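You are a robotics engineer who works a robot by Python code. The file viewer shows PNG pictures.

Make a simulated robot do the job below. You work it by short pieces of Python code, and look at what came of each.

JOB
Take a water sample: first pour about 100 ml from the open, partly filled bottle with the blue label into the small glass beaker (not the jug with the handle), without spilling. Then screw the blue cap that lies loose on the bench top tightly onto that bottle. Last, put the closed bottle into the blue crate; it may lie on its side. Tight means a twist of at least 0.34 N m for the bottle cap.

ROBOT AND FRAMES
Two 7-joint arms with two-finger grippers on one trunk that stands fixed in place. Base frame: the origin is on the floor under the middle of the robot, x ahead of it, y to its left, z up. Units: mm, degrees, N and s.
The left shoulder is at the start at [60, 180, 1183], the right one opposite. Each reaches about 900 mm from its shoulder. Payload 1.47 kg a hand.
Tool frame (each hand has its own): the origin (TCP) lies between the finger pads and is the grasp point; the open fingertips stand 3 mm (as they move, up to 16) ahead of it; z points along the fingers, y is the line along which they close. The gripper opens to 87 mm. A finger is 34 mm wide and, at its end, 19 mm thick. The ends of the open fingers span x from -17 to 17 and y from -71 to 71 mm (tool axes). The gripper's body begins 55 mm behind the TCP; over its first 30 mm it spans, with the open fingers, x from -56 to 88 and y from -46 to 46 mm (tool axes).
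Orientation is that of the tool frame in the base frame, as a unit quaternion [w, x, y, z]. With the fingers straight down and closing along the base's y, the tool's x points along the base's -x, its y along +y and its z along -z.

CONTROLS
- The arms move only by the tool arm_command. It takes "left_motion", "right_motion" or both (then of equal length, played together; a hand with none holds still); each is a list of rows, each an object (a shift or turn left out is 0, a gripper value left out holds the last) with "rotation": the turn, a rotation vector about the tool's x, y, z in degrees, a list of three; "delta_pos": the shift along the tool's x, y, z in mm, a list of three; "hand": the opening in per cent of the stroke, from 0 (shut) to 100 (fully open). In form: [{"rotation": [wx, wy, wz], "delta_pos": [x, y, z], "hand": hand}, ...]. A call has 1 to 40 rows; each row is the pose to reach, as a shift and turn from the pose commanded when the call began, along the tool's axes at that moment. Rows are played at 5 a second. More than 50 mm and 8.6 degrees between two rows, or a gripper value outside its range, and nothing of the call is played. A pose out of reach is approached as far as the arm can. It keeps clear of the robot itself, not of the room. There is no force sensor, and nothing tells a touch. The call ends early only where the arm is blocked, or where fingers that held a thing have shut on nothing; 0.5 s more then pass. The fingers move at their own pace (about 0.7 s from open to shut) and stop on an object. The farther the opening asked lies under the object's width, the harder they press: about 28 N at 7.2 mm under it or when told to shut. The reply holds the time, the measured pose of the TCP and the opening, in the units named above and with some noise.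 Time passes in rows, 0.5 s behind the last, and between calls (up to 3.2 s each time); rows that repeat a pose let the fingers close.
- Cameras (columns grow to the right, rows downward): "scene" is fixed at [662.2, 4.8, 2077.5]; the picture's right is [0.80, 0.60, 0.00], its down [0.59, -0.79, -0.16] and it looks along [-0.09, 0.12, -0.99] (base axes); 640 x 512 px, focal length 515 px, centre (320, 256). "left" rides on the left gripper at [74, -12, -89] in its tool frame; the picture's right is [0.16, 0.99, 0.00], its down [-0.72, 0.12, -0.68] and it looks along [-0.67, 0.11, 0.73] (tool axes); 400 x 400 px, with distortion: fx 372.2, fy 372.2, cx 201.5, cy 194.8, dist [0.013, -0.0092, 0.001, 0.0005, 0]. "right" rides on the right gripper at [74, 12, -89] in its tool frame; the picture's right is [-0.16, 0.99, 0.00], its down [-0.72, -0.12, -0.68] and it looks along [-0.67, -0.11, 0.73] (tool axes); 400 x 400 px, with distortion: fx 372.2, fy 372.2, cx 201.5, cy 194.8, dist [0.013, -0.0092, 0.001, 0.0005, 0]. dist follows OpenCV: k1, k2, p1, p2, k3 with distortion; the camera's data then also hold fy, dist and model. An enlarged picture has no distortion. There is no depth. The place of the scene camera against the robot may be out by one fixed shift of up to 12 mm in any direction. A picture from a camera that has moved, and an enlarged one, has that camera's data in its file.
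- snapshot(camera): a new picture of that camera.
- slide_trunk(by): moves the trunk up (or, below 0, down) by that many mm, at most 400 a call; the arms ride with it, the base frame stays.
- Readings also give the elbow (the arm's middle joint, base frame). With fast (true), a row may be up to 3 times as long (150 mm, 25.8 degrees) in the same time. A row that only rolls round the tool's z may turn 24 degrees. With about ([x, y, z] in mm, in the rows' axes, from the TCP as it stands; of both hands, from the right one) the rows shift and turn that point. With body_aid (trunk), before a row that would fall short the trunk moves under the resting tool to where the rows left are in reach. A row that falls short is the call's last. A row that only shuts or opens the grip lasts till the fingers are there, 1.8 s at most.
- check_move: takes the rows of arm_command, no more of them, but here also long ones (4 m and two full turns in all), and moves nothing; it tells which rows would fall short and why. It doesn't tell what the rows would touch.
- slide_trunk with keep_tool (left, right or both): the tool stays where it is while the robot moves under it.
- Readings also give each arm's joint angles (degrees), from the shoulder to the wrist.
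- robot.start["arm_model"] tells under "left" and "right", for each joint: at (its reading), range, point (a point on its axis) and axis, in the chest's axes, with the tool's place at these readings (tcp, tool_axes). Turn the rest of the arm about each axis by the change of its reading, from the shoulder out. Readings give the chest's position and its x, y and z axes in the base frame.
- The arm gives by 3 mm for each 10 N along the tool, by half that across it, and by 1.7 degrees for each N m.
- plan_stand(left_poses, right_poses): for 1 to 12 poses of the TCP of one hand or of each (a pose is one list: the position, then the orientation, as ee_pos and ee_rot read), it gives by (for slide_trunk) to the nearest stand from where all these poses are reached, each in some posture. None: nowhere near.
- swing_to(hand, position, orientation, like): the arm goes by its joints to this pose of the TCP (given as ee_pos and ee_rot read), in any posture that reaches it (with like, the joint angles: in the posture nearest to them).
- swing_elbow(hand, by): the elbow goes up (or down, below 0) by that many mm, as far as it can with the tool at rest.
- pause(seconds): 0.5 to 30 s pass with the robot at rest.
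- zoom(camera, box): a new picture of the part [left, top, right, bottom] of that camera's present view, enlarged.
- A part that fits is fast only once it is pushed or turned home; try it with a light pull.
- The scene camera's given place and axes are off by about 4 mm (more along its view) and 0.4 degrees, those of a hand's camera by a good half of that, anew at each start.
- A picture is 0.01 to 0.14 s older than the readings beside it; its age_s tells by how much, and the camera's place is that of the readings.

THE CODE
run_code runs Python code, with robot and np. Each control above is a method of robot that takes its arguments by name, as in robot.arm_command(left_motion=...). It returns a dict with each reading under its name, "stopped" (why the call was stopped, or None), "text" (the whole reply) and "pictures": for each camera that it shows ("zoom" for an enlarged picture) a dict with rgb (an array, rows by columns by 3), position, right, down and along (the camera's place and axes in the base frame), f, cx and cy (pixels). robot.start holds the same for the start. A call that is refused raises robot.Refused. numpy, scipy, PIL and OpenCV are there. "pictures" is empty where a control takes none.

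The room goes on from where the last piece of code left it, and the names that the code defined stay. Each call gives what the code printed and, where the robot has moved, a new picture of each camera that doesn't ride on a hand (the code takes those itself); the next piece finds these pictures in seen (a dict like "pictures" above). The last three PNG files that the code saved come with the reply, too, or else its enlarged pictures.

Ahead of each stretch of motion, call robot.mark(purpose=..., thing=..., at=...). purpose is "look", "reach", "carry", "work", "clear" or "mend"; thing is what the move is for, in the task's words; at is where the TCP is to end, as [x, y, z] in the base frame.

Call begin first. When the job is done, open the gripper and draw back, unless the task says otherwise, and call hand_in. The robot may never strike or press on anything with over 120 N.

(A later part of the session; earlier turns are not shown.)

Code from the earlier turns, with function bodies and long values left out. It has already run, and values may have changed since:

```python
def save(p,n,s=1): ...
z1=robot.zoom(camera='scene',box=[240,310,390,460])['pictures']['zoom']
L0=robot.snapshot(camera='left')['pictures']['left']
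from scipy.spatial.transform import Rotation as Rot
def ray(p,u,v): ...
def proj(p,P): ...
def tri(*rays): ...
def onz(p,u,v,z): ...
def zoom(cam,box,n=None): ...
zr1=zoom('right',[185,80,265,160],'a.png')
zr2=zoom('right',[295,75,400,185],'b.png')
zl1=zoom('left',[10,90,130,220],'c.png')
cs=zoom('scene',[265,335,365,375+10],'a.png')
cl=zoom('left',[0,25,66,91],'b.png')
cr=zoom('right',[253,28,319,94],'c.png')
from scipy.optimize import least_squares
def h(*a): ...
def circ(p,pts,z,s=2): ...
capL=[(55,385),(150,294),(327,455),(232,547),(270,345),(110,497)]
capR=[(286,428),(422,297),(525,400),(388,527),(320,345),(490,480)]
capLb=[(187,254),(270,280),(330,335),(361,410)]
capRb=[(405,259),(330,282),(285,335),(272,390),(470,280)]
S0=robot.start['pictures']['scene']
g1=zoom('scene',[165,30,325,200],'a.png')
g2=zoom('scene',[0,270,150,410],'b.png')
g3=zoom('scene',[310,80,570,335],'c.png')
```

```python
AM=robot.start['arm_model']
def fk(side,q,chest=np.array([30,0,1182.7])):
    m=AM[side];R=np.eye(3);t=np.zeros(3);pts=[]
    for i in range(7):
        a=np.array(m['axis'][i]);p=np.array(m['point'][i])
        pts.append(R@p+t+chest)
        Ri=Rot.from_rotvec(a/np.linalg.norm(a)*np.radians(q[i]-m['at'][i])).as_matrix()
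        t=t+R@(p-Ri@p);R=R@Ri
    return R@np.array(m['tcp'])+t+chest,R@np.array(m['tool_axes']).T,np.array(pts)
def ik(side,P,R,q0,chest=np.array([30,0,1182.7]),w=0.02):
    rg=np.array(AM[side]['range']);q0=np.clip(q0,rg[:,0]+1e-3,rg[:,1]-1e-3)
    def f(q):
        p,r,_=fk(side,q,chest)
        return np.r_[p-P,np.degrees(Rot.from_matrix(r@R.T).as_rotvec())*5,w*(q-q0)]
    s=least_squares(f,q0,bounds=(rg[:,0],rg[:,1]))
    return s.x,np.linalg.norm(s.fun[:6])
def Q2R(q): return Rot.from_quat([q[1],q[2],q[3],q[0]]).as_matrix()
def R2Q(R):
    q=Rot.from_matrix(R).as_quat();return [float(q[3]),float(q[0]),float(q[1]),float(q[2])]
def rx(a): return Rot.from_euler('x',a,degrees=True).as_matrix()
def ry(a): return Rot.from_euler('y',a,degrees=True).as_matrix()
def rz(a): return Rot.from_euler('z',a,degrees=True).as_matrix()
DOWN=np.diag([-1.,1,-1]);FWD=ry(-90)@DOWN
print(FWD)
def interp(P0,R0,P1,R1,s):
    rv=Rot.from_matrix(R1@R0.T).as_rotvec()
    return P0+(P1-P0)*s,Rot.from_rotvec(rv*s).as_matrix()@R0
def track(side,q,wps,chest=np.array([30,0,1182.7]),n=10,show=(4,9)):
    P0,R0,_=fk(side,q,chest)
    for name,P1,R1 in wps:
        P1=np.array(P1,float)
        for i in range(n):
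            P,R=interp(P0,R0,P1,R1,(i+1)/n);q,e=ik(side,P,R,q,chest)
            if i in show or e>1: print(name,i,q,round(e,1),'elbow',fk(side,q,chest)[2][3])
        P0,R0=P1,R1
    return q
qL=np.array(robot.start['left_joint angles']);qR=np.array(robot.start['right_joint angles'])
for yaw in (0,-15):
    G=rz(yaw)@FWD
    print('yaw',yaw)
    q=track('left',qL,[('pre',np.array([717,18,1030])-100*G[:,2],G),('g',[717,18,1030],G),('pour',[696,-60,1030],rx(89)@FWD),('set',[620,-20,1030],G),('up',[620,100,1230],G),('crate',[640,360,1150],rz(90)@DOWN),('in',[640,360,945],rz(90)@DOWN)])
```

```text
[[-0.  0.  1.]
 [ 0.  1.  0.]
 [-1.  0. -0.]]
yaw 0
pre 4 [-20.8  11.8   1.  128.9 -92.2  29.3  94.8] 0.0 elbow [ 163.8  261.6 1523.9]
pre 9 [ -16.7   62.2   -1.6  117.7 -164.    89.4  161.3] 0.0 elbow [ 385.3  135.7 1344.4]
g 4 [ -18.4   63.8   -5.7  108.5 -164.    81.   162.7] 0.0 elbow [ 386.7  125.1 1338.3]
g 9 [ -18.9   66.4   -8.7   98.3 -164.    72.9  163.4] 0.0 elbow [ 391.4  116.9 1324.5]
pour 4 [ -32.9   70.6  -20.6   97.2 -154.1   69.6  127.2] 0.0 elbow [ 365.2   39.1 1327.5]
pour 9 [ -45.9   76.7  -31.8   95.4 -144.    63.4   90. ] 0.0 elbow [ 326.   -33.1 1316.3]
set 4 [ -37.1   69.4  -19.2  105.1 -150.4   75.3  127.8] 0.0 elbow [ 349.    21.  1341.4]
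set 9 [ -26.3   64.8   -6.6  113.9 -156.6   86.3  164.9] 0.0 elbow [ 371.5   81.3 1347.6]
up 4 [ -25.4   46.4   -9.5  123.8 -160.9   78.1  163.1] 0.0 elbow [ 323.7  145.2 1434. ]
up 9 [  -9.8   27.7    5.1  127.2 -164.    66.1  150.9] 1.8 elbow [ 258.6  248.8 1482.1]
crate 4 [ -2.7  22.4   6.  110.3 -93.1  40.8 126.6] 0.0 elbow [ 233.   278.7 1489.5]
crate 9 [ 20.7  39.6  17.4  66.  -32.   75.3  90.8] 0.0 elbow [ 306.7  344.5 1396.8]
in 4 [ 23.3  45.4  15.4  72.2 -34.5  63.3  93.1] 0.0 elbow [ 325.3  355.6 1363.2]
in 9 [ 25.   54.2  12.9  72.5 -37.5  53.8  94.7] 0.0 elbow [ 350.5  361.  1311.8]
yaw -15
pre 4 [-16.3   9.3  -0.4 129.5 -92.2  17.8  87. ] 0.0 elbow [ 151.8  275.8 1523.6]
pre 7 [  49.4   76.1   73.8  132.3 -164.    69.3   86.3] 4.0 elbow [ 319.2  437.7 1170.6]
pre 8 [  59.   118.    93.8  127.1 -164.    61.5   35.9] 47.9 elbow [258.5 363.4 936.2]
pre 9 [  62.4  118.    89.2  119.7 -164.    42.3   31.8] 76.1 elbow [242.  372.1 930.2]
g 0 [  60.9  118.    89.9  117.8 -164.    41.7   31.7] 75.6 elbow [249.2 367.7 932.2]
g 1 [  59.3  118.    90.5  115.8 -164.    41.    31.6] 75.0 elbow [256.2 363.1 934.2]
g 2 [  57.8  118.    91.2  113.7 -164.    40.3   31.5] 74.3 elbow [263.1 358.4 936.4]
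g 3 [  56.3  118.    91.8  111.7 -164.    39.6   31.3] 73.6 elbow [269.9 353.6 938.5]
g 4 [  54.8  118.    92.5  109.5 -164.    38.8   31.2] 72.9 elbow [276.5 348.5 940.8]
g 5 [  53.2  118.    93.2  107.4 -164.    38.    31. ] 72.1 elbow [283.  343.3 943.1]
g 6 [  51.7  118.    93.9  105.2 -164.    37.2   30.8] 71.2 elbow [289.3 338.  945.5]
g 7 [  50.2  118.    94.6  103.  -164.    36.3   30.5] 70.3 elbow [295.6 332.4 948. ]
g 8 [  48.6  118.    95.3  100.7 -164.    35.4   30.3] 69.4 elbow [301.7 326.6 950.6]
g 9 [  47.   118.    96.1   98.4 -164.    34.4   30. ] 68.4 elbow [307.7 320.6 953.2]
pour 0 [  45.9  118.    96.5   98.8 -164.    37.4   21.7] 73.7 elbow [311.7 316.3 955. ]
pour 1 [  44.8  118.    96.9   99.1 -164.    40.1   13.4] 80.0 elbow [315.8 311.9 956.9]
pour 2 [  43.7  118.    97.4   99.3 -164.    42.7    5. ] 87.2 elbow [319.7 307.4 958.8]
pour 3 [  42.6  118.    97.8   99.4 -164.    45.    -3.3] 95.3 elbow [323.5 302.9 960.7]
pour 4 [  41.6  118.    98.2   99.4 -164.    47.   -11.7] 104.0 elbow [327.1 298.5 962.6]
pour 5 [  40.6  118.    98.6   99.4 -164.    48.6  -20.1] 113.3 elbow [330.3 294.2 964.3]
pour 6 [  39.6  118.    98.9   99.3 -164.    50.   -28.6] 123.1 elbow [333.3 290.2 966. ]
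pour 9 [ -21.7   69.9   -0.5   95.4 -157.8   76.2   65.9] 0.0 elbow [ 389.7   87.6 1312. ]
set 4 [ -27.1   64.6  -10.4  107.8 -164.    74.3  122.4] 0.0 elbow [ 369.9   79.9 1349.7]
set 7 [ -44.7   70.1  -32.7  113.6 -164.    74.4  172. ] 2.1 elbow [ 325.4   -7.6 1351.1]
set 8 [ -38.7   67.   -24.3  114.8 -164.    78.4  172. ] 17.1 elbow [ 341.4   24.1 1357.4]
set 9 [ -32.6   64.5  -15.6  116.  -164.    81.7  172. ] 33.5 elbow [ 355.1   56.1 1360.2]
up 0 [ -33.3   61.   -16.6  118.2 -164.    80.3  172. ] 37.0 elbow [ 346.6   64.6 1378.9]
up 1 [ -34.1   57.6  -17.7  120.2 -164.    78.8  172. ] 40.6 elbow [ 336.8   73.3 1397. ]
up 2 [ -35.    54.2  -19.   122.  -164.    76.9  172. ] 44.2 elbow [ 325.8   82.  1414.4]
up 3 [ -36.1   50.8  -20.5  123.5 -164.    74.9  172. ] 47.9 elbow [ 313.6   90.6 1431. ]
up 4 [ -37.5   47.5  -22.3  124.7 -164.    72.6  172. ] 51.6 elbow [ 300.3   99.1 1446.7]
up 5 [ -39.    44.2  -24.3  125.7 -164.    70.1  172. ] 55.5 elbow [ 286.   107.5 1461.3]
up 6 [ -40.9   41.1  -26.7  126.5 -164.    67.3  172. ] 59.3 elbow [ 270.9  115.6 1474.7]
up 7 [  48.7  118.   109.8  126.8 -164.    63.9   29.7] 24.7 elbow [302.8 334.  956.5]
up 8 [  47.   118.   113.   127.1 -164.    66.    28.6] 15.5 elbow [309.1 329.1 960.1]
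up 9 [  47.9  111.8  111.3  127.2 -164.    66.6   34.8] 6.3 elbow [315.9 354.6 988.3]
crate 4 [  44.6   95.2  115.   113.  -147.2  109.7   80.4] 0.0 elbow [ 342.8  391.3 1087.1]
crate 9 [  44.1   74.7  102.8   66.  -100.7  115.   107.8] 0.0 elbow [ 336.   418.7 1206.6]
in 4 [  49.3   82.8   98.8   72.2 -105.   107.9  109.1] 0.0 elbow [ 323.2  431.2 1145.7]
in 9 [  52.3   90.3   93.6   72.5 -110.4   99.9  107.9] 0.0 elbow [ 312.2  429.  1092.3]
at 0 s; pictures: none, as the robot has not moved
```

```python
def totool(p,u,v,P,R,x):
    o,d=ray(p,u,v);o=R.T@(o-P);d=R.T@d
    return o+d*(x-o[0])/d[0]
PL=np.array(robot.start['left_ee_pos']);RL=Q2R(robot.start['left_ee_rot'])
PR=np.array(robot.start['right_ee_pos']);RR=Q2R(robot.start['right_ee_rot'])
for q in [(0,252),(172,527),(0,220),(25,262),(38,266),(200,515),(800,308),(647,555),(617,545),(742,356),(785,303)]:
    print(q,totool(L0,*h(*q),PL,RL,17),totool(L0,*h(*q),PL,RL,-17))
print('right finger from scene')
for q in [(810,126),(522,266)]: print(q,totool(g2,*h(*q),PR,RR,17))
for q in [(953,243),(958,262),(945,300),(880,338),(683,463),(698,403),(675,455)]: print(q,totool(g2,*h(*q),PR,RR,-17))
a=zoom('left',[0,80,200,280],'a.png');b=zoom('left',[250,130,400,280],'b.png')
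qp,e=ik('left',np.array([600,18,1050.]),FWD,np.array([-10,55,5,115,10,-80,-10.]));print(qp,e)
for s in np.linspace(0,1,11):
    p,r,pts=fk('left',qL+(qp-qL)*s);print(p,r[:,2]*10,pts[5],pts[3])
```

```text
(0, 252) [ 17.  -53.2  -9.8] [-17.  -77.7  36.9]
(172, 527) [ 17.  -23.6 -48.2] [-17.  -30.7 -24.1]
(0, 220) [ 17.  -55.9  -2.8] [-17. -82.  48.]
(25, 262) [ 17.  -49.7 -11.2] [-17.  -72.2  34.7]
(38, 266) [ 17.  -48.  -11.7] [-17.  -69.5  34. ]
(200, 515) [ 17.  -21.4 -46.6] [-17.  -27.3 -21.5]
(800, 308) [17.  58.7  2.7] [-17.   99.9  56.7]
(647, 555) [ 17.   22.2 -46.1] [-17.   42.  -20.7]
(617, 545) [ 17.   19.3 -45.2] [-17.   37.3 -19.3]
(742, 356) [ 17.   44.4 -11.3] [-17.   77.3  34.5]
(785, 303) [17.  56.6  3.5] [-17.   96.6  58. ]
right finger from scene
(810, 126) [ 17.   70.1 -20.9]
(522, 266) [ 17.   35.9 -77.6]
(953, 243) [-17.   70.2 -24.8]
(958, 262) [-17.   66.8 -16.3]
(945, 300) [-17.   59.1  -8.7]
(880, 338) [-17.   50.1 -23.2]
(683, 463) [-17.   23.5 -60.2]
(698, 403) [-17.   35.1 -72.3]
(675, 455) [-17.   25.  -65.4]
[-15.7  58.8   1.3 122.   16.4 -91.1 -20.9] 0.0020214456003901835
[ 431.5  173.5 1364.1] [  0.   0. -10.] [ 431.4  173.4 1556.5] [ 114.   286.2 1528.6]
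[ 486.1  122.4 1317.8] [ 1.3 -1.3 -9.8] [ 460.4  148.  1506.7] [ 147.4  274.4 1525.2]
[ 531.8   73.5 1275.3] [ 2.6 -2.6 -9.3] [ 482.   124.2 1454.1] [ 180.1  261.8 1518.5]
[ 569.4   30.9 1236.8] [ 3.8 -3.7 -8.5] [ 496.1  102.2 1399.7] [ 211.6  248.6 1508.5]
[ 599.7   -2.5 1201.6] [ 5.  -4.4 -7.4] [ 502.9   82.3 1344.6] [ 241.7  234.9 1495.5]
[ 622.8  -24.6 1169.2] [ 6.3 -4.6 -6.3] [ 502.5   64.9 1289.7] [ 270.1  220.7 1479.4]
[ 638.1  -34.5 1138.8] [ 7.4 -4.4 -5.1] [ 495.2   50.  1236. ] [ 296.6  206.2 1460.6]
[ 644.4  -32.9 1110.6] [ 8.5 -3.7 -3.8] [ 481.4   37.8 1184.4] [ 320.9  191.6 1439. ]
[ 640.7  -21.6 1085.4] [ 9.3 -2.6 -2.6] [ 461.8   28.4 1135.7] [ 342.7  177.  1415. ]
[ 625.9   -3.4 1064.7] [ 9.8 -1.3 -1.4] [ 437.    21.8 1090.7] [ 361.9  162.4 1388.8]
[ 600.   18. 1050.] [10. -0. -0.] [ 407.6   18.  1050. ] [ 378.2  148.1 1360.6]
at 0 s; pictures: a.png, b.png
```

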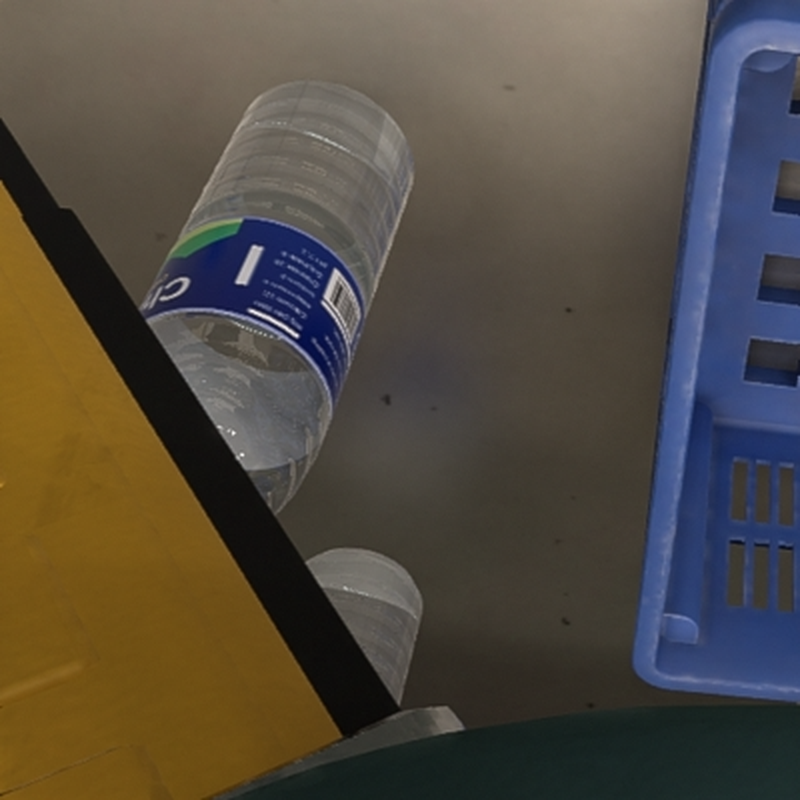

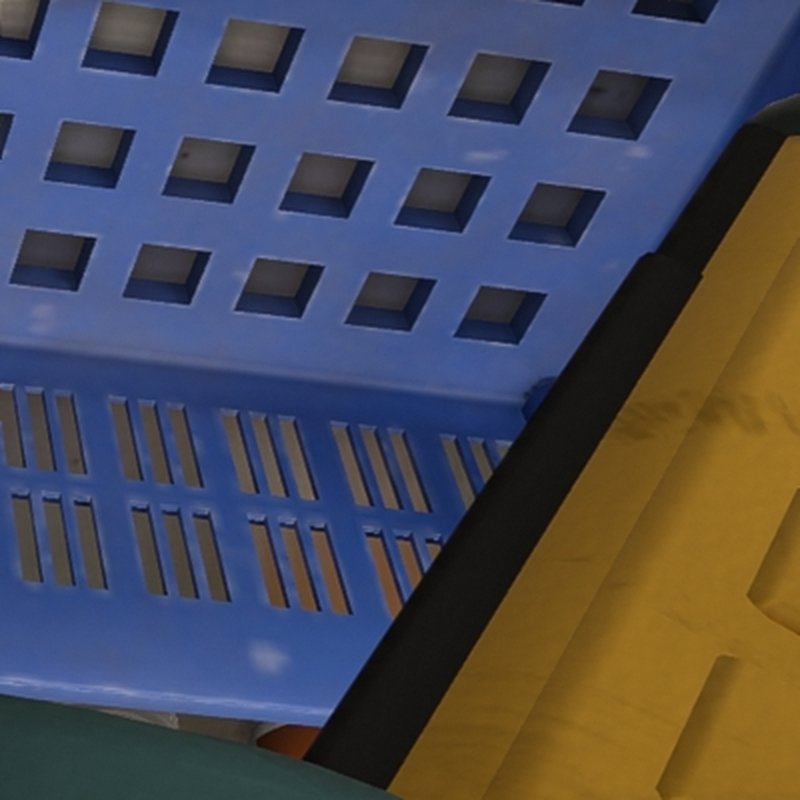

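```python
Rpre=ry(27)@FWD;Ppre=np.array([570,18,1068.])
qp,e=ik('left',Ppre,Rpre,np.array([-15,45,3,125,18,-60,-15.]));print(qp,e)
for s in np.linspace(0,1,11):
    p,r,pts=fk('left',qL+(qp-qL)*s);print(p,p+71*r[:,1],p-71*r[:,1],pts[5])
print(robot.plan_stand(left_poses=[[*Ppre,*R2Q(Rpre)],[712,18,1025,*R2Q(FWD)],[690,-60,1030,*R2Q(rx(89)@FWD)],[600,70,1030,*R2Q(FWD)],[650,360,950,*R2Q(rz(90)@DOWN)],[650,360,1150,*R2Q(rz(90)@DOWN)]],right_poses=[[626,-71,920,*R2Q(DOWN)],[605,70,1150,*R2Q(DOWN)]])['text'])
```

```text
[-22.3  42.4   0.6 127.8  35.9 -56.9 -29. ] 0.004631936505704241
[ 431.5  173.5 1364.1] [ 431.6  244.5 1364.1] [ 431.5  102.5 1364.1] [ 431.4  173.4 1556.5]
[ 466.8  121.8 1325.7] [ 475.3  191.6 1316.1] [ 458.3   52.  1335.2] [ 450.2  149.7 1515.3]
[ 495.5   72.5 1291.1] [ 510.5  139.7 1273.6] [ 480.6    5.4 1308.7] [ 463.6  127.1 1472.8]
[ 519.6   29.2 1259.9] [ 539.    93.3 1236.4] [ 500.2  -34.9 1283.4] [ 471.6  105.9 1429.7]
[ 540.2   -5.5 1230.8] [ 562.1   56.3 1203.6] [ 518.3  -67.3 1258. ] [ 474.3   86.4 1386.5]
[ 557.9  -29.5 1202.4] [ 580.5   31.4 1173.7] [ 535.3  -90.4 1231. ] [ 472.1   68.9 1343.7]
[ 572.2  -41.6 1173.6] [ 593.7   20.  1145.7] [ 550.8 -103.3 1201.5] [ 465.2   53.7 1302. ]
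[ 582.   -41.8 1144.4] [ 600.6   22.1 1119.6] [ 563.5 -105.7 1169.2] [ 454.    40.8 1261.8]
[ 585.7  -30.6 1115.6] [ 599.5   36.3 1096.5] [ 571.9  -97.6 1134.8] [ 438.8   30.6 1223.7]
[ 582.    -9.8 1089.3] [ 589.4   60.  1078.4] [ 574.5  -79.6 1100.2] [ 420.1   22.9 1188.1]
[ 570.   18. 1068.] [ 570.   89. 1068.] [ 570.  -53. 1068.] [ 398.6   18.  1155.3]
by: 0.0
at 0 s; pictures: scene
```

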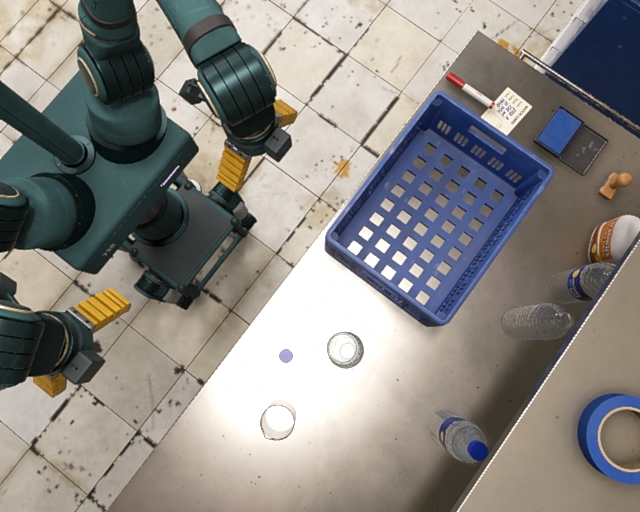

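```python
BK=[185,80,265,160]
def avgzoom(cam,box,n=4):
    ps=[zoom(cam,box) for i in range(n)]
    p=dict(ps[0]);p['rgb']=np.mean([np.array(q['rgb'],float) for q in ps],0)
    for k in ('position','right','down','along'): p[k]=np.mean([q[k] for q in ps],0)
    return p
bk0=avgzoom('right',BK)
sbk0=zoom('scene',[230,375,336,460])
robot.mark(purpose='reach',thing='open bottle with the blue label',at=[712,18,1022])
st=robot.swing_to(hand='left',position=Ppre.tolist(),orientation=R2Q(Rpre),like=qp.tolist())
print(st['text'])
L1=robot.snapshot(camera='left')['pictures']['left'];save(L1,'l.png',2)
R1=robot.snapshot(camera='right')['pictures']['right'];save(R1,'r.png',2)
```

```text
t: 4.1
left_ee_pos: [570.0, 18.2, 1068.2]
left_ee_rot: [0.524, 0.0, 0.852, -0.001]
left_opening: 86.8
left_joint angles: [-23.1, 42.4, -0.5, 127.8, 35.4, -56.5, -28.1]
left_elbow: [313.0, 161.9, 1450.6]
right_ee_pos: [430.9, -174.7, 1408.6]
right_ee_rot: [-0.001, 0.0, 1.0, 0.0]
right_opening: 87.1
right_joint angles: [-7.1, 4.1, 15.7, 87.2, -19.6, 96.6, 22.0]
right_elbow: [117.8, -287.7, 1527.8]
trunk travel left (down, up): [-182.0, 48.0]
chest position: [30.0, 0.4, 1183.0]
chest axes: [[1.0, 0.0, 0.0], [0.0, 1.0, 0.0], [0.0, 0.0, 1.0]]
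at 4 s; pictures: scene, l.png, r.png
```

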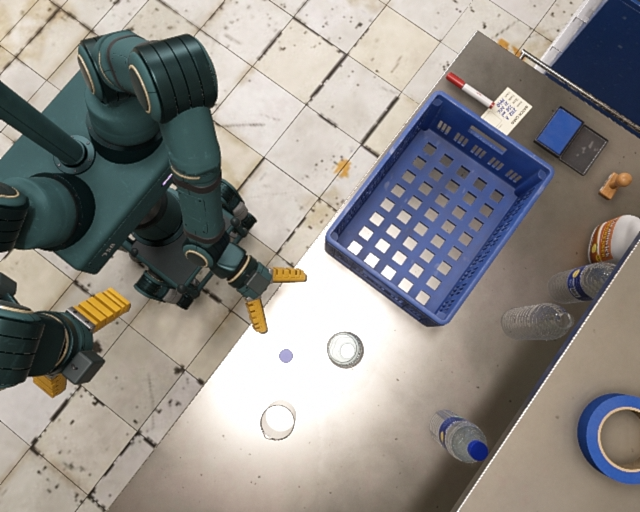

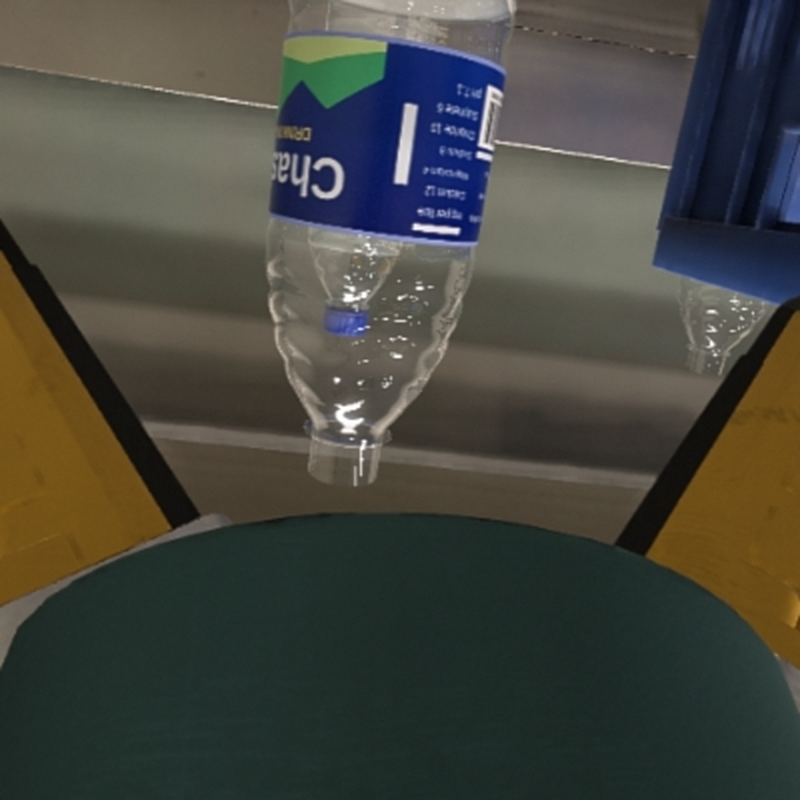

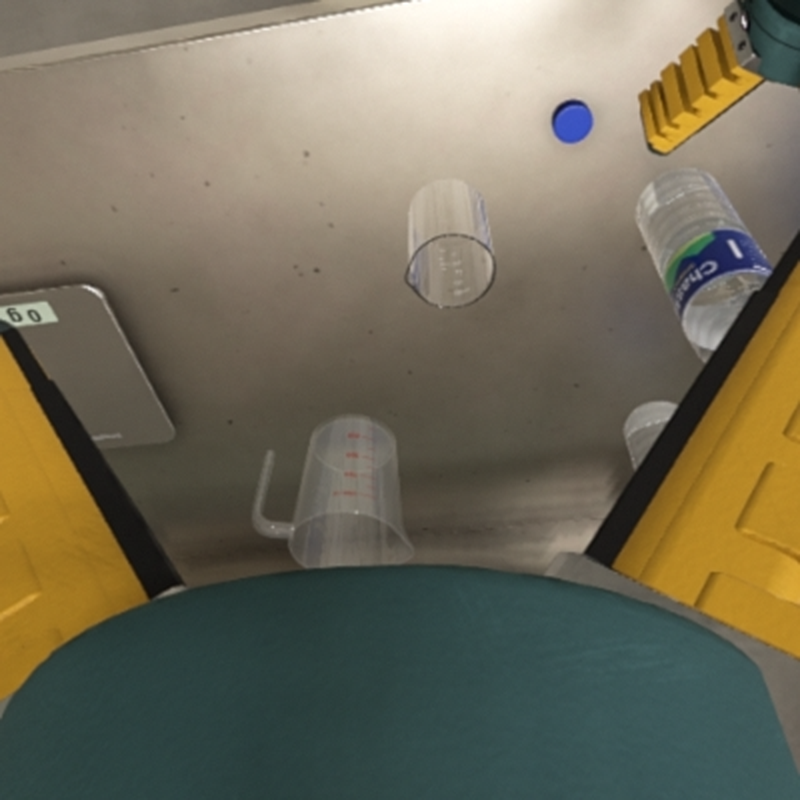

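```python
b1=avgzoom('left',[115,110,255,250]);save(b1,'a.png',3)
b2=avgzoom('left',[125,0,265,140]);save(b2,'b.png',3)
b3=avgzoom('left',[140,190,207,257]);save(b3,'c.png',2)
```

```text
at 4 s; pictures: a.png, b.png, c.png
```

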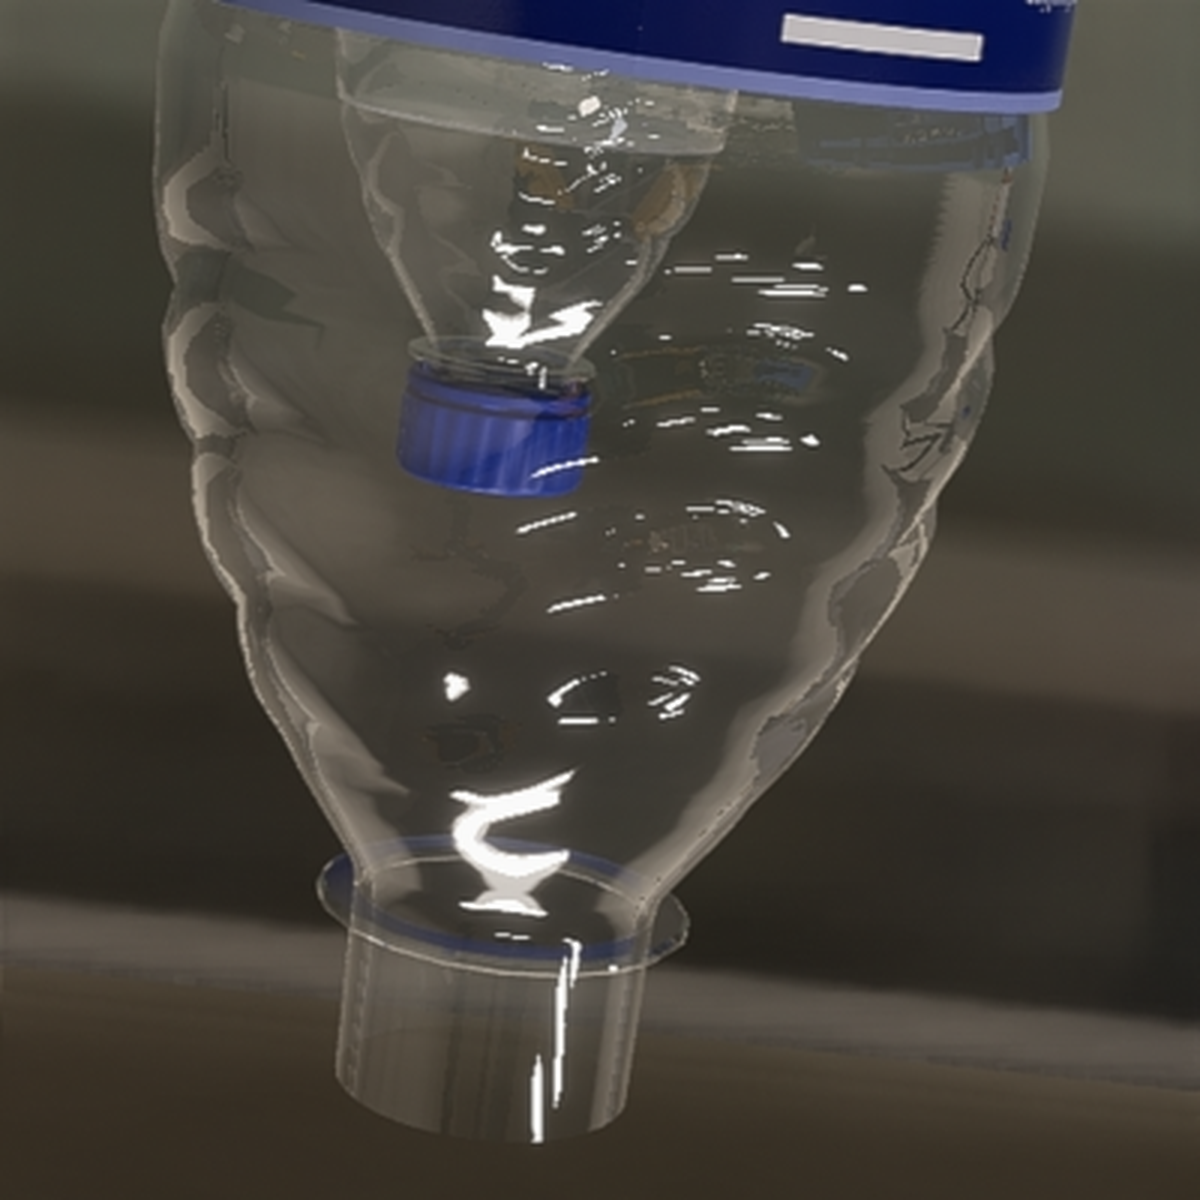

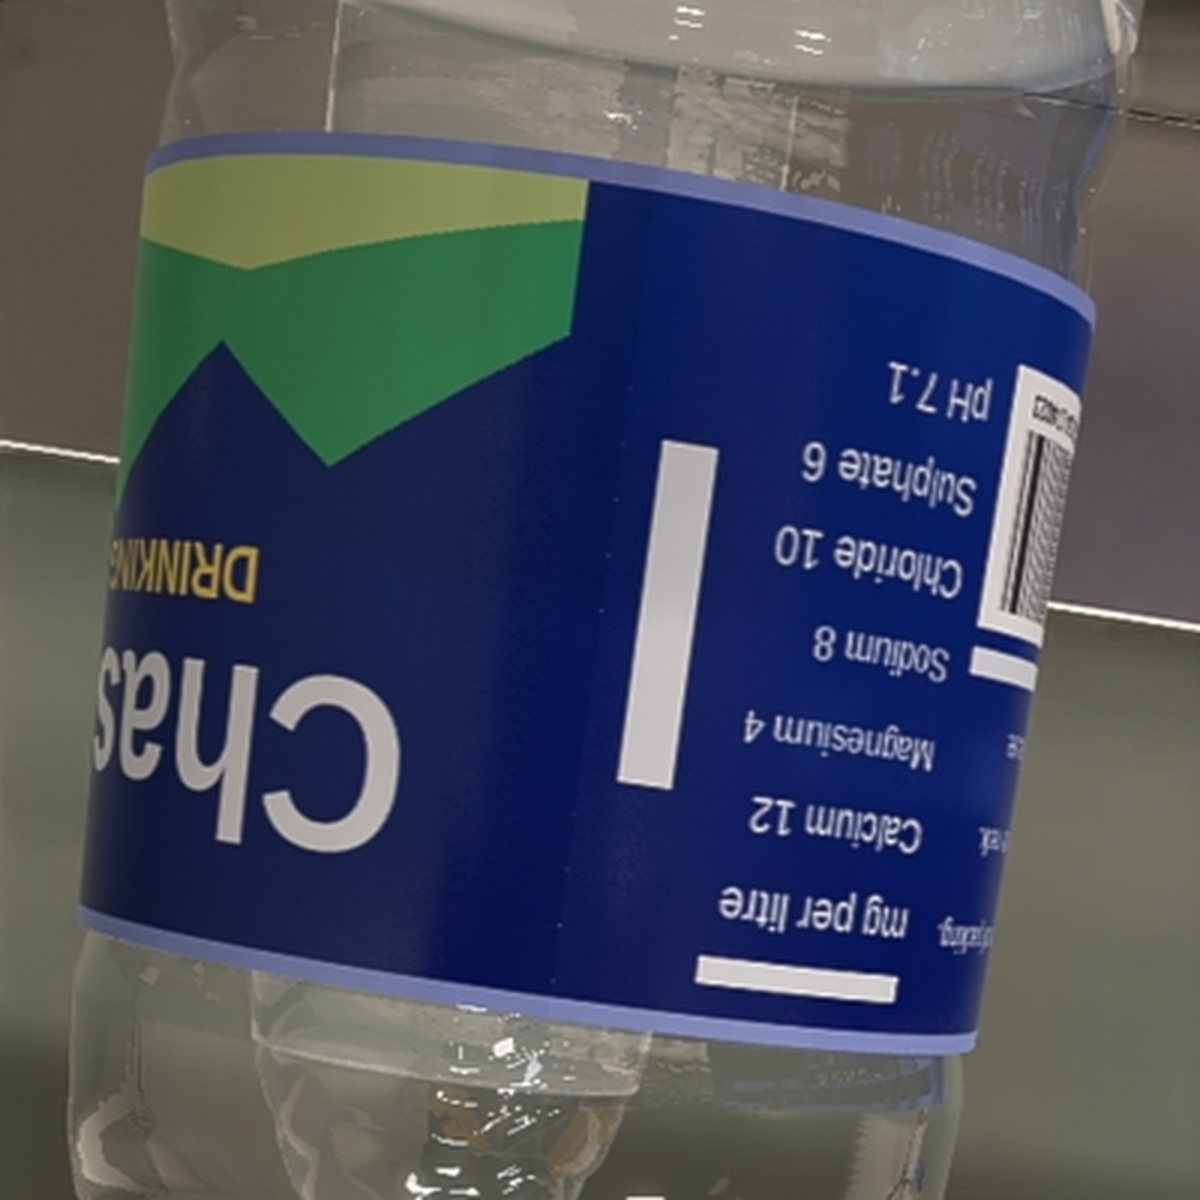

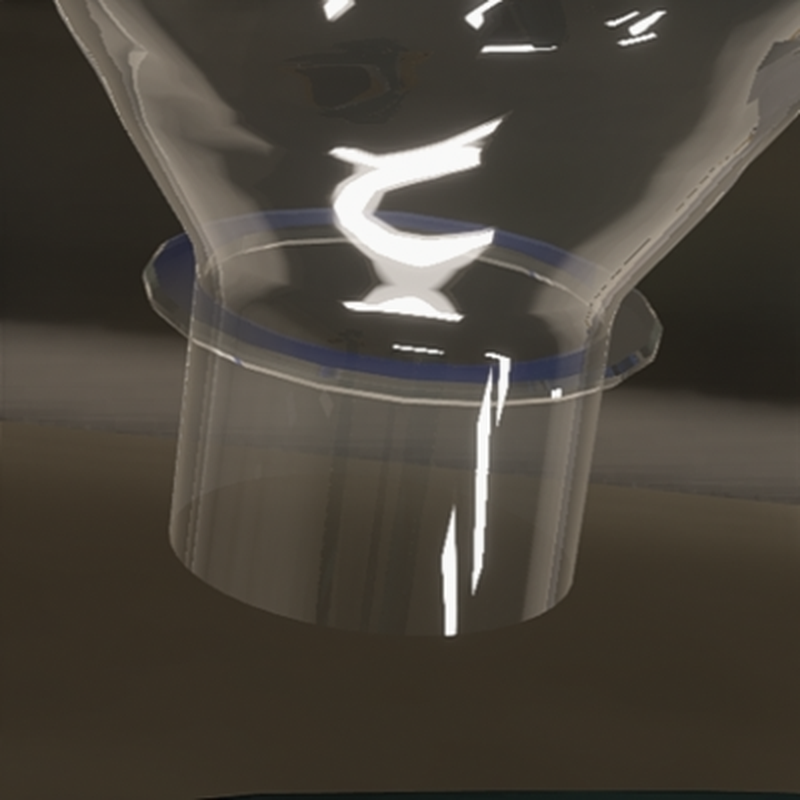

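```python
def t3(*a): return [(x-1)/3 for x in a]
M,e=tri(ray(b3,*h(371,554)),ray(cs,*h(1057,398)));print('mouth',M,e)
# white bar corners, left cam from two places
print('bar',tri(ray(b2,*t3(718,449)),ray(zl1,*h(374,318))),tri(ray(b2,*t3(618,781)),ray(zl1,*h(331,372))))
print('bar with right',tri(ray(b2,*t3(718,449)),ray(zr2,*h(539,328))))
def prof(p,u,v,C):
    o,d=ray(p,u,v);t=(C-o[:2])@d[:2]/(d[:2]@d[:2]);P=o+t*d
    return np.array([P[2],np.sign(P[1]-C[1])*np.linalg.norm(P[:2]-C)])
C=np.array([717,M[1]])
for q in [(336,1070),(627,1100),(316,890),(690,928),(353,875),(654,902),(300,778),(770,783),(247,670),(858,662),(192,490),(936,520),(161,340),(994,370),(154,180),(1040,200),(162,30),(1047,130)]: print(q,prof(b1,*t3(*q),C))
for q in [(77,925),(975,1048),(146,160),(1096,315),(175,70),(1092,215),(166,5),(1135,60)]: print(q,prof(b2,*t3(*q),C))
o,d=ray(b2,*t3(700,70));print('water far edge',o+d*(717+35-o[0])/d[0])
o,d=ray(zl1,*h(400,238));print('water near edge',o+d*(717-33-o[0])/d[0])
```

```text
mouth [ 715.6   16.8 1151.1] [2.1, 2.1]
bar (array([ 680.8,   23.7, 1023.8]), [1.6, 1.6]) (array([ 680.5,   20.2, 1045.6]), [1.5, 1.5])
bar with right (array([ 681.8,   27.3, 1023.9]), [2.2, 2.2])
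(336, 1070) [1151.9  -10.4]
(627, 1100) [1151.3   15. ]
(316, 890) [1135.6  -13.9]
(690, 928) [1134.6   18.3]
(353, 875) [1133.9  -10.9]
(654, 902) [1132.8   14.9]
(300, 778) [1125.7  -16.3]
(770, 783) [1120.6   23.2]
(247, 670) [1116.7  -21.7]
(858, 662) [1108.9   28.9]
(192, 490) [1101.8  -27.6]
(936, 520) [1095.8   33.4]
(161, 340) [1089.7  -31.2]
(994, 370) [1082.8   36.1]
(154, 180) [1077.1  -32.9]
(1040, 200) [1068.8   37.5]
(162, 30) [1065.4  -33.4]
(1047, 130) [1063.3   37.1]
(77, 925) [1061.8  -33.7]
(975, 1048) [1061.3   37.9]
(146, 160) [1006.8  -33.8]
(1096, 315) [1007.    37.7]
(175, 70) [1000.4  -32.3]
(1092, 215) [1000.2   36.2]
(166, 5) [996.3 -33.4]
(1135, 60) [989.6  37.4]
water far edge [752.   24.5 987.1]
water near edge [684.   18.5 987.8]
at 4 s; pictures: none, as the robot has not moved
```

```python
cmd={'left':(Ppre.copy(),Rpre.copy()),'right':(np.array([430.9,-174.7,1408.7]),DOWN.copy())}
def rows(side,poses):
    P0,R0=cmd[side];out=[]
    for p in poses:
        r={'delta_pos':(R0.T@(np.array(p[0])-P0)).tolist(),'rotation':np.degrees(Rot.from_matrix(R0.T@p[1]).as_rotvec()).tolist()}
        if len(p)>2 and p[2] is not None: r['hand']=float(p[2])
        out.append(r)
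    return out
def ease(n): return (1-np.cos(np.pi*np.arange(1,n+1)/n))/2
def line(side,P,R,n,hand=None):
    P0,R0=cmd[side];return [(*interp(P0,R0,np.array(P,float),R,s),hand) for s in ease(n)]
def kw(left,right):
    k={}
    if left: k['left_motion']=rows('left',left)
    if right: k['right_motion']=rows('right',right)
    return k
def check(left=None,right=None): print(robot.check_move(**kw(left,right))['text'])
def report(st,sides=('left','right')):
    print('t',st['t'],'stopped',st['stopped'],'chest',st['chest position'])
    for s in sides:
        P=np.array(st[s+'_ee_pos']);R=Q2R(st[s+'_ee_rot'])
        print(s,P,'err',P-cmd[s][0],'rot err',np.round(np.degrees(Rot.from_matrix(R@cmd[s][1].T).as_rotvec()),2).tolist(),'open',st[s+'_opening'],'q',st[s+'_joint angles'],'elbow',st[s+'_elbow'])
def go(left=None,right=None,**k):
    global st
    st=robot.arm_command(**kw(left,right),**k)
    if left: cmd['left']=(np.array(left[-1][0],float),left[-1][1])
    if right: cmd['right']=(np.array(right[-1][0],float),right[-1][1])
    report(st)
    if st['stopped']: print(st['text'])
    return st
def snap(cam,n=None):
    p=robot.snapshot(camera=cam)['pictures'][cam]
    if n: save(p,n,2)
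    return p
PG=np.array([710.3,21.0,1026.])
path=[]
for s in ease(10):
    s2=1-(1-s)**2
    P=Ppre+(PG-Ppre)*np.array([s,s2,s2]);path.append((P,ry(27*(1-s2))@FWD))
check(left=path)
go(left=path)
L2=snap('left','l.png')
zs=zoom('scene',[290,295,400,385],'a.png')
```

```text
every row is in reach
t 6.6 stopped None chest [30.0, 0.5, 1183.0]
left [ 709.5   21.  1024.8] err [-0.8  0.  -1.2] rot err [-0.16, -0.24, 0.16] open 86.8 q [-17.1, 66.5, -6.8, 99.6, 14.9, -75.0, -17.5] elbow [394.1, 126.5, 1321.6]
right [ 430.9 -174.6 1408.7] err [0.  0.1 0. ] rot err [0.0, 0.11, 0.0] open 87.1 q [-7.2, 4.1, 15.8, 87.2, -19.6, 96.6, 22.0] elbow [117.8, -287.7, 1527.8]
at 7 s; pictures: scene, l.png, a.png
```

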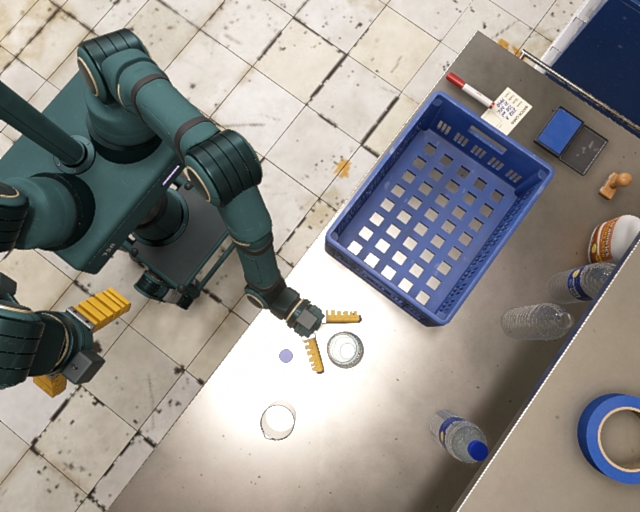

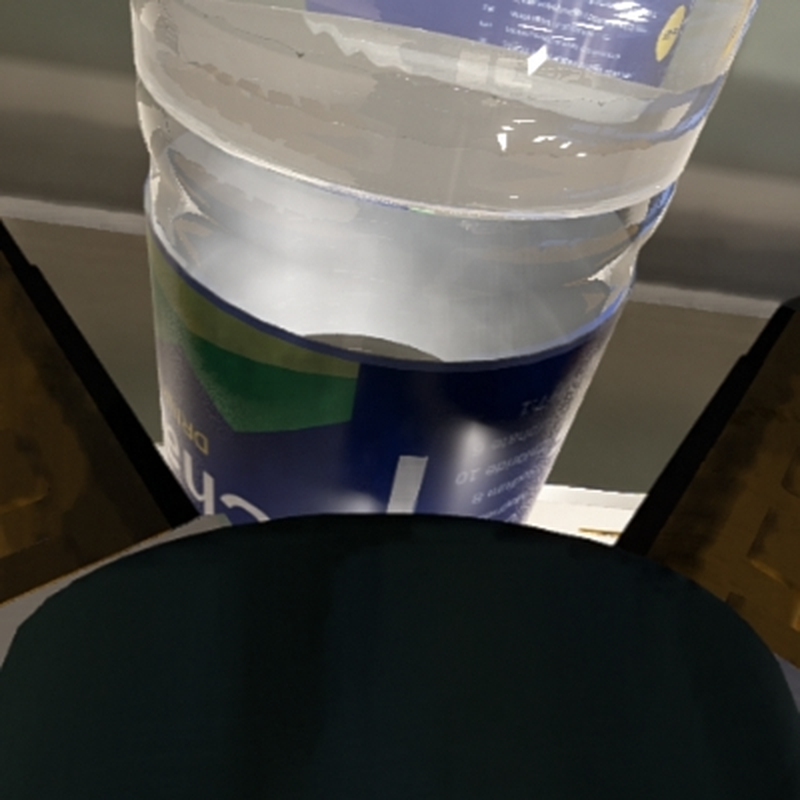

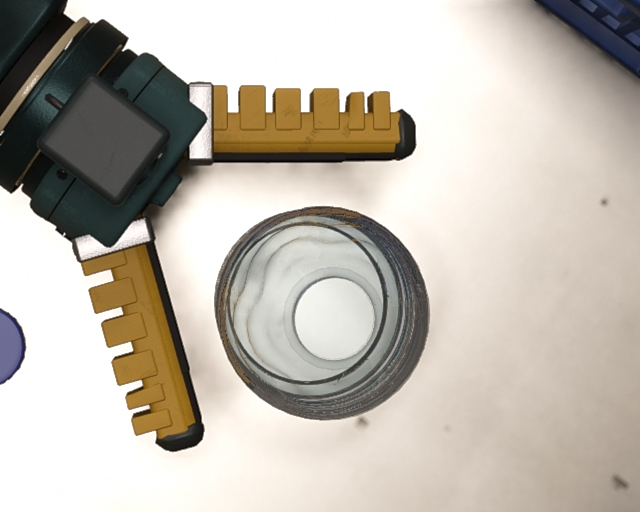

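```python
save(zs,'a.png',2)
A=[onz(zs,*q,1042)[:2] for q in [(215,161.5),(340,161.5),(408,159),(152,243),(203,428)]]
print(A)
PL=np.array(st['left_ee_pos']);RL=Q2R(st['left_ee_rot'])
for z in (1005,1006,1007,1008): print(z,circ(L2,[(150,215),(200,280),(300,333),(400,358),(500,361),(580,335),(628,290)],z))
print('bar',tri(ray(b2,*t3(718,449)),ray(L2,*h(427,457))))
print(onz(cs,*h(1057,398),1151.5))
```

```text
[array([656.3,  34.2]), array([691.2,  60.6]), array([709.7,  75.6]), array([655.7,  -1.6]), array([707.8, -41.3])]
1005 (array([719.8,  17.9,  35.2]), 0.44)
1006 (array([721.6,  18.1,  35.9]), 0.45)
1007 (array([723.4,  18.2,  36.5]), 0.46)
1008 (array([725.3,  18.4,  37.2]), 0.47)
bar (array([ 686.1,   25. , 1022.8]), [0.6, 0.6])
[ 715.7   14.7 1151.5]
at 7 s; pictures: a.png
```

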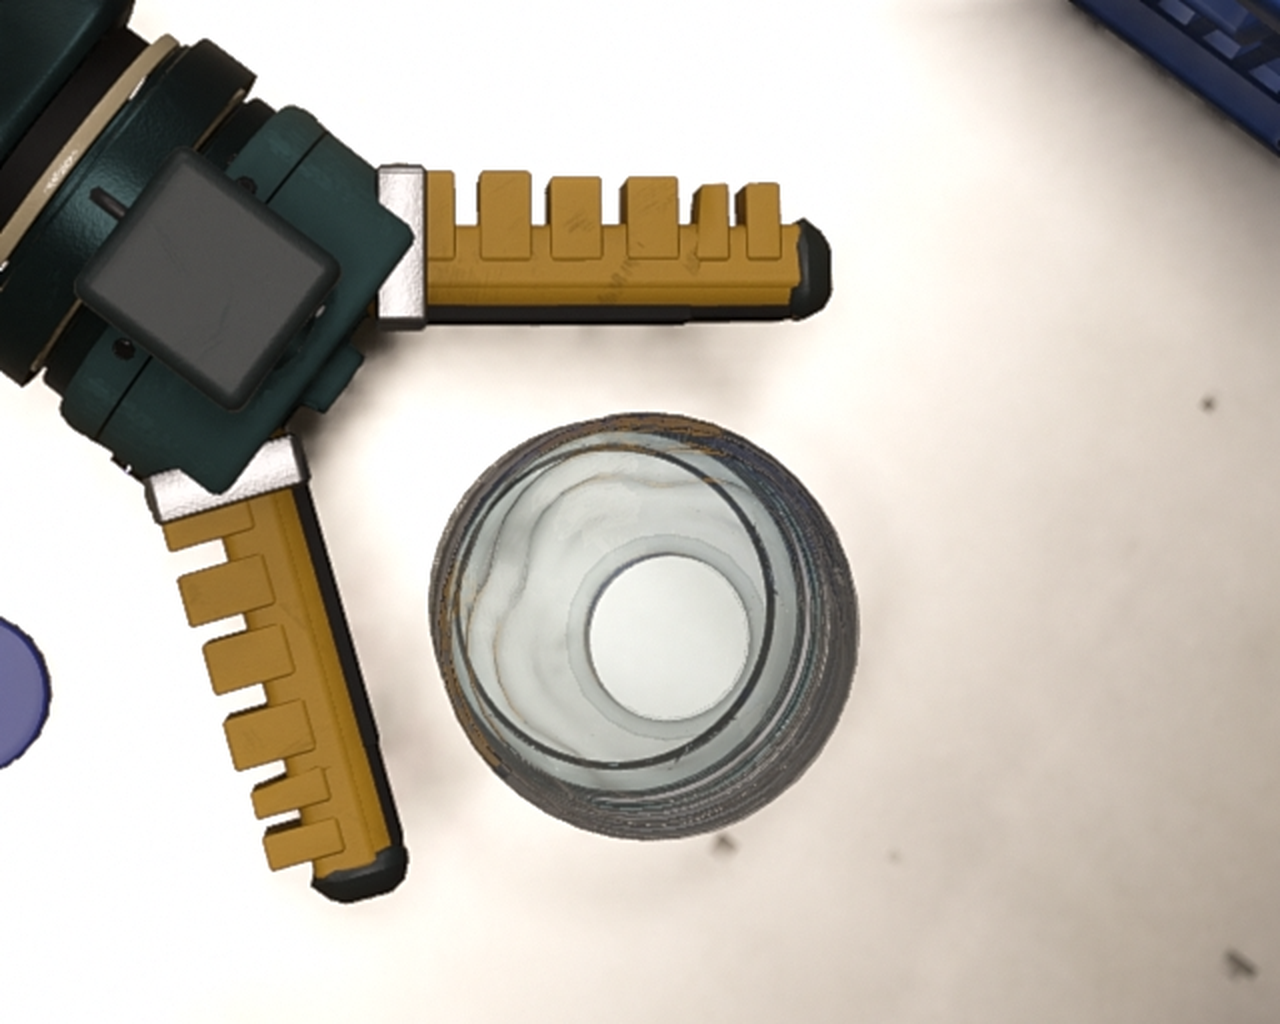

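```python
PG=np.array([711.5,19.2,1026.])
go(left=[(PG,FWD,85),(PG,FWD,74),(PG,FWD,62),(PG,FWD,62)])
L3=snap('left','l.png')
zs2=zoom('scene',[290,295,400,385]);save(zs2,'a.png',2)
```

```text
t 8.3 stopped None chest [30.0, 0.5, 1183.0]
left [ 710.1   20.5 1024.7] err [-1.4  1.3 -1.3] rot err [-0.16, -0.32, 0.16] open 59.5 q [-17.2, 66.7, -6.7, 99.2, 15.0, -75.0, -17.6] elbow [396.2, 119.1, 1318.2]
right [ 431.  -174.6 1408.7] err [0.1 0.1 0. ] rot err [0.0, 0.11, 0.0] open 87.1 q [-7.1, 4.1, 15.8, 87.2, -19.6, 96.6, 22.0] elbow [117.8, -287.7, 1527.8]
at 8 s; pictures: scene, l.png, a.png
```

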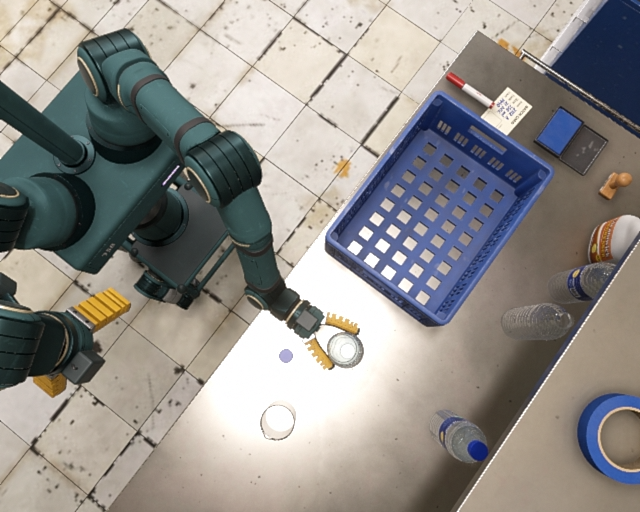

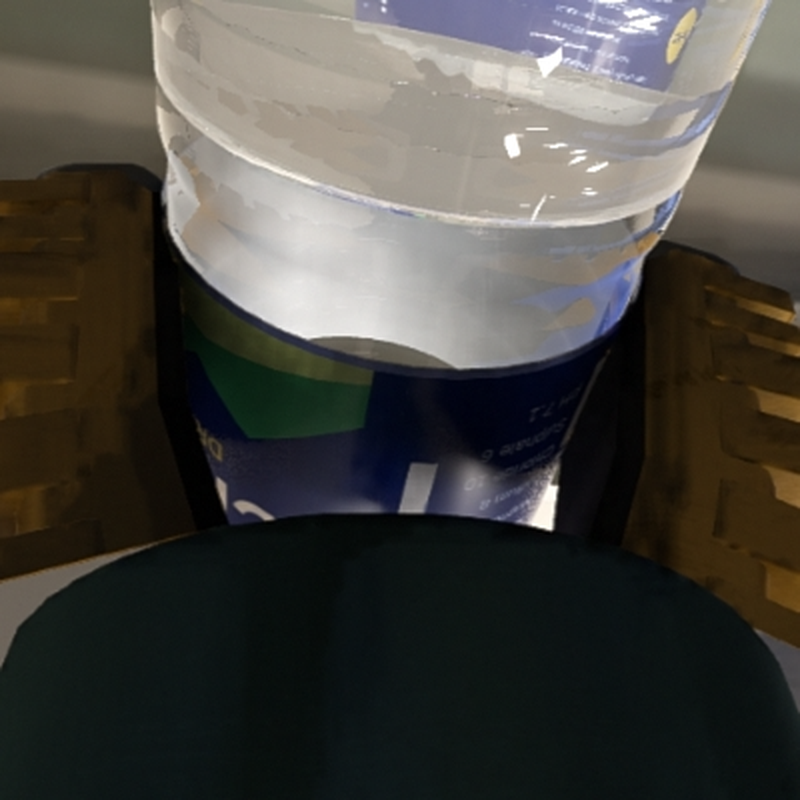

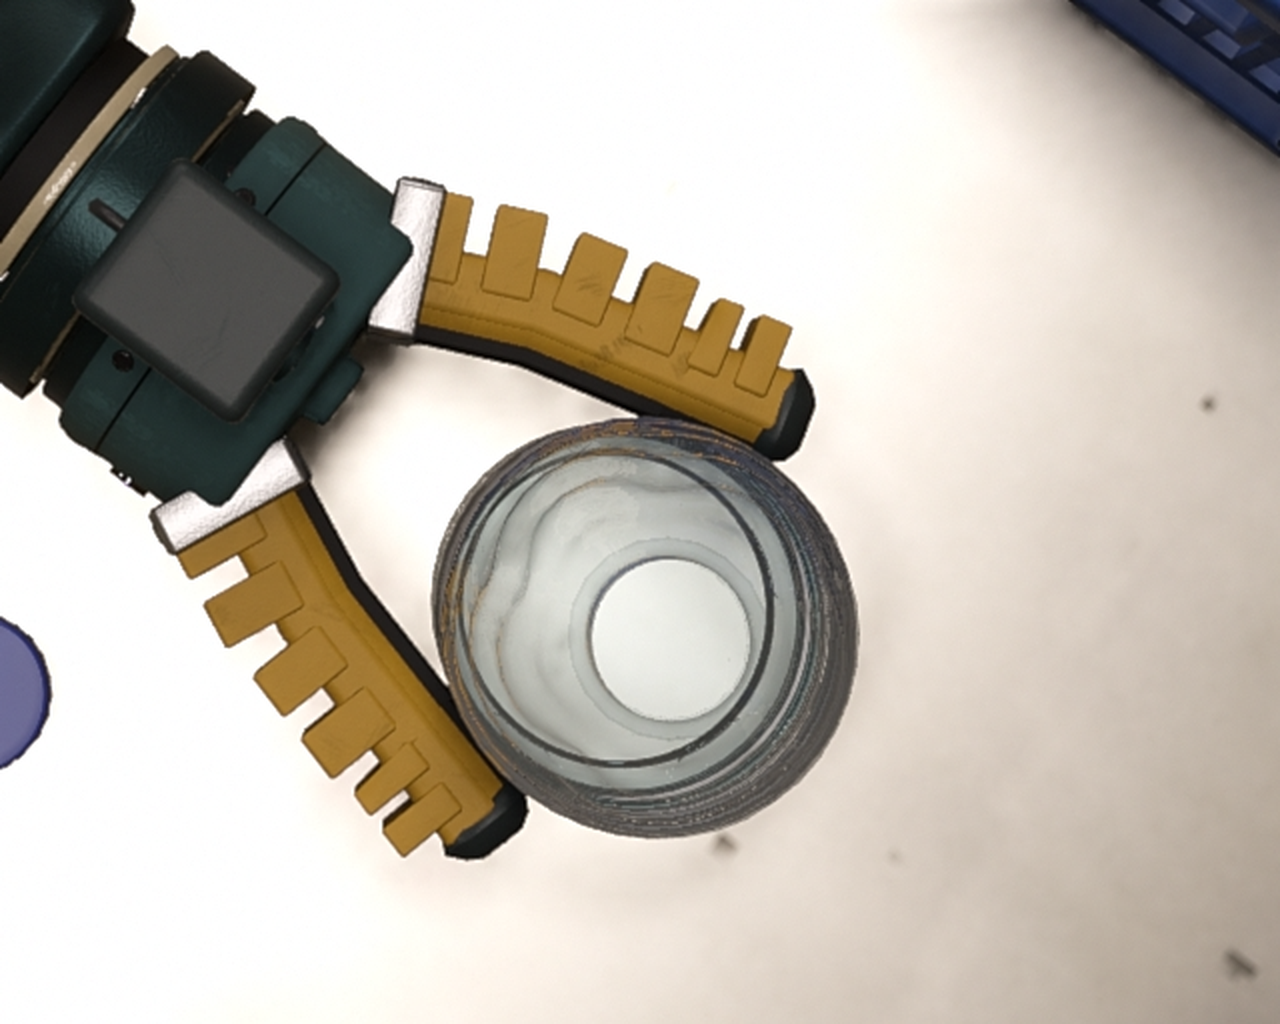

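```python
hs=np.arange(2,248,0.5)+0.25
rs=np.interp(hs,[2,10,90,97,104,170,183,196,210,220,230,248],[30,35.3,35.3,33.8,35,34.8,33,29.8,24.8,19.2,11.5,11.2])
def vol(level_fn,th):
    t=np.radians(th);zl=248*np.cos(t)-11.2*np.sin(t)+level_fn
    d=np.clip((zl-hs*np.cos(t))/np.sin(t)/rs,-1,1)
    return (rs**2*(np.arccos(-d)+d*np.sqrt(1-d*d))).sum()*0.5/1000
print('total',(np.pi*rs**2).sum()*.5/1000,'now',(np.pi*rs**2)[hs<84].sum()*.5/1000)
for th in (70,74,76,78,80,81,82,83,84,85,86,87,88,89,90): print(th,round(vol(0,th)),round(vol(2,th)))
PL=np.array(st['left_ee_pos']);RL=Q2R(st['left_ee_rot'])
Mt=RL.T@(np.array([718.5,20,1150.5])-PL);print(Mt)
```

```text
total 795.1056577555091 now 316.5390014228086
70 726 737
74 690 705
76 663 680
78 626 648
80 575 601
81 545 572
82 512 541
83 478 507
84 443 473
85 408 438
86 372 402
87 336 366
88 300 330
89 265 294
90 230 259
[-125.7   -0.9    9.1]
at 8 s; pictures: none, as the robot has not moved
```

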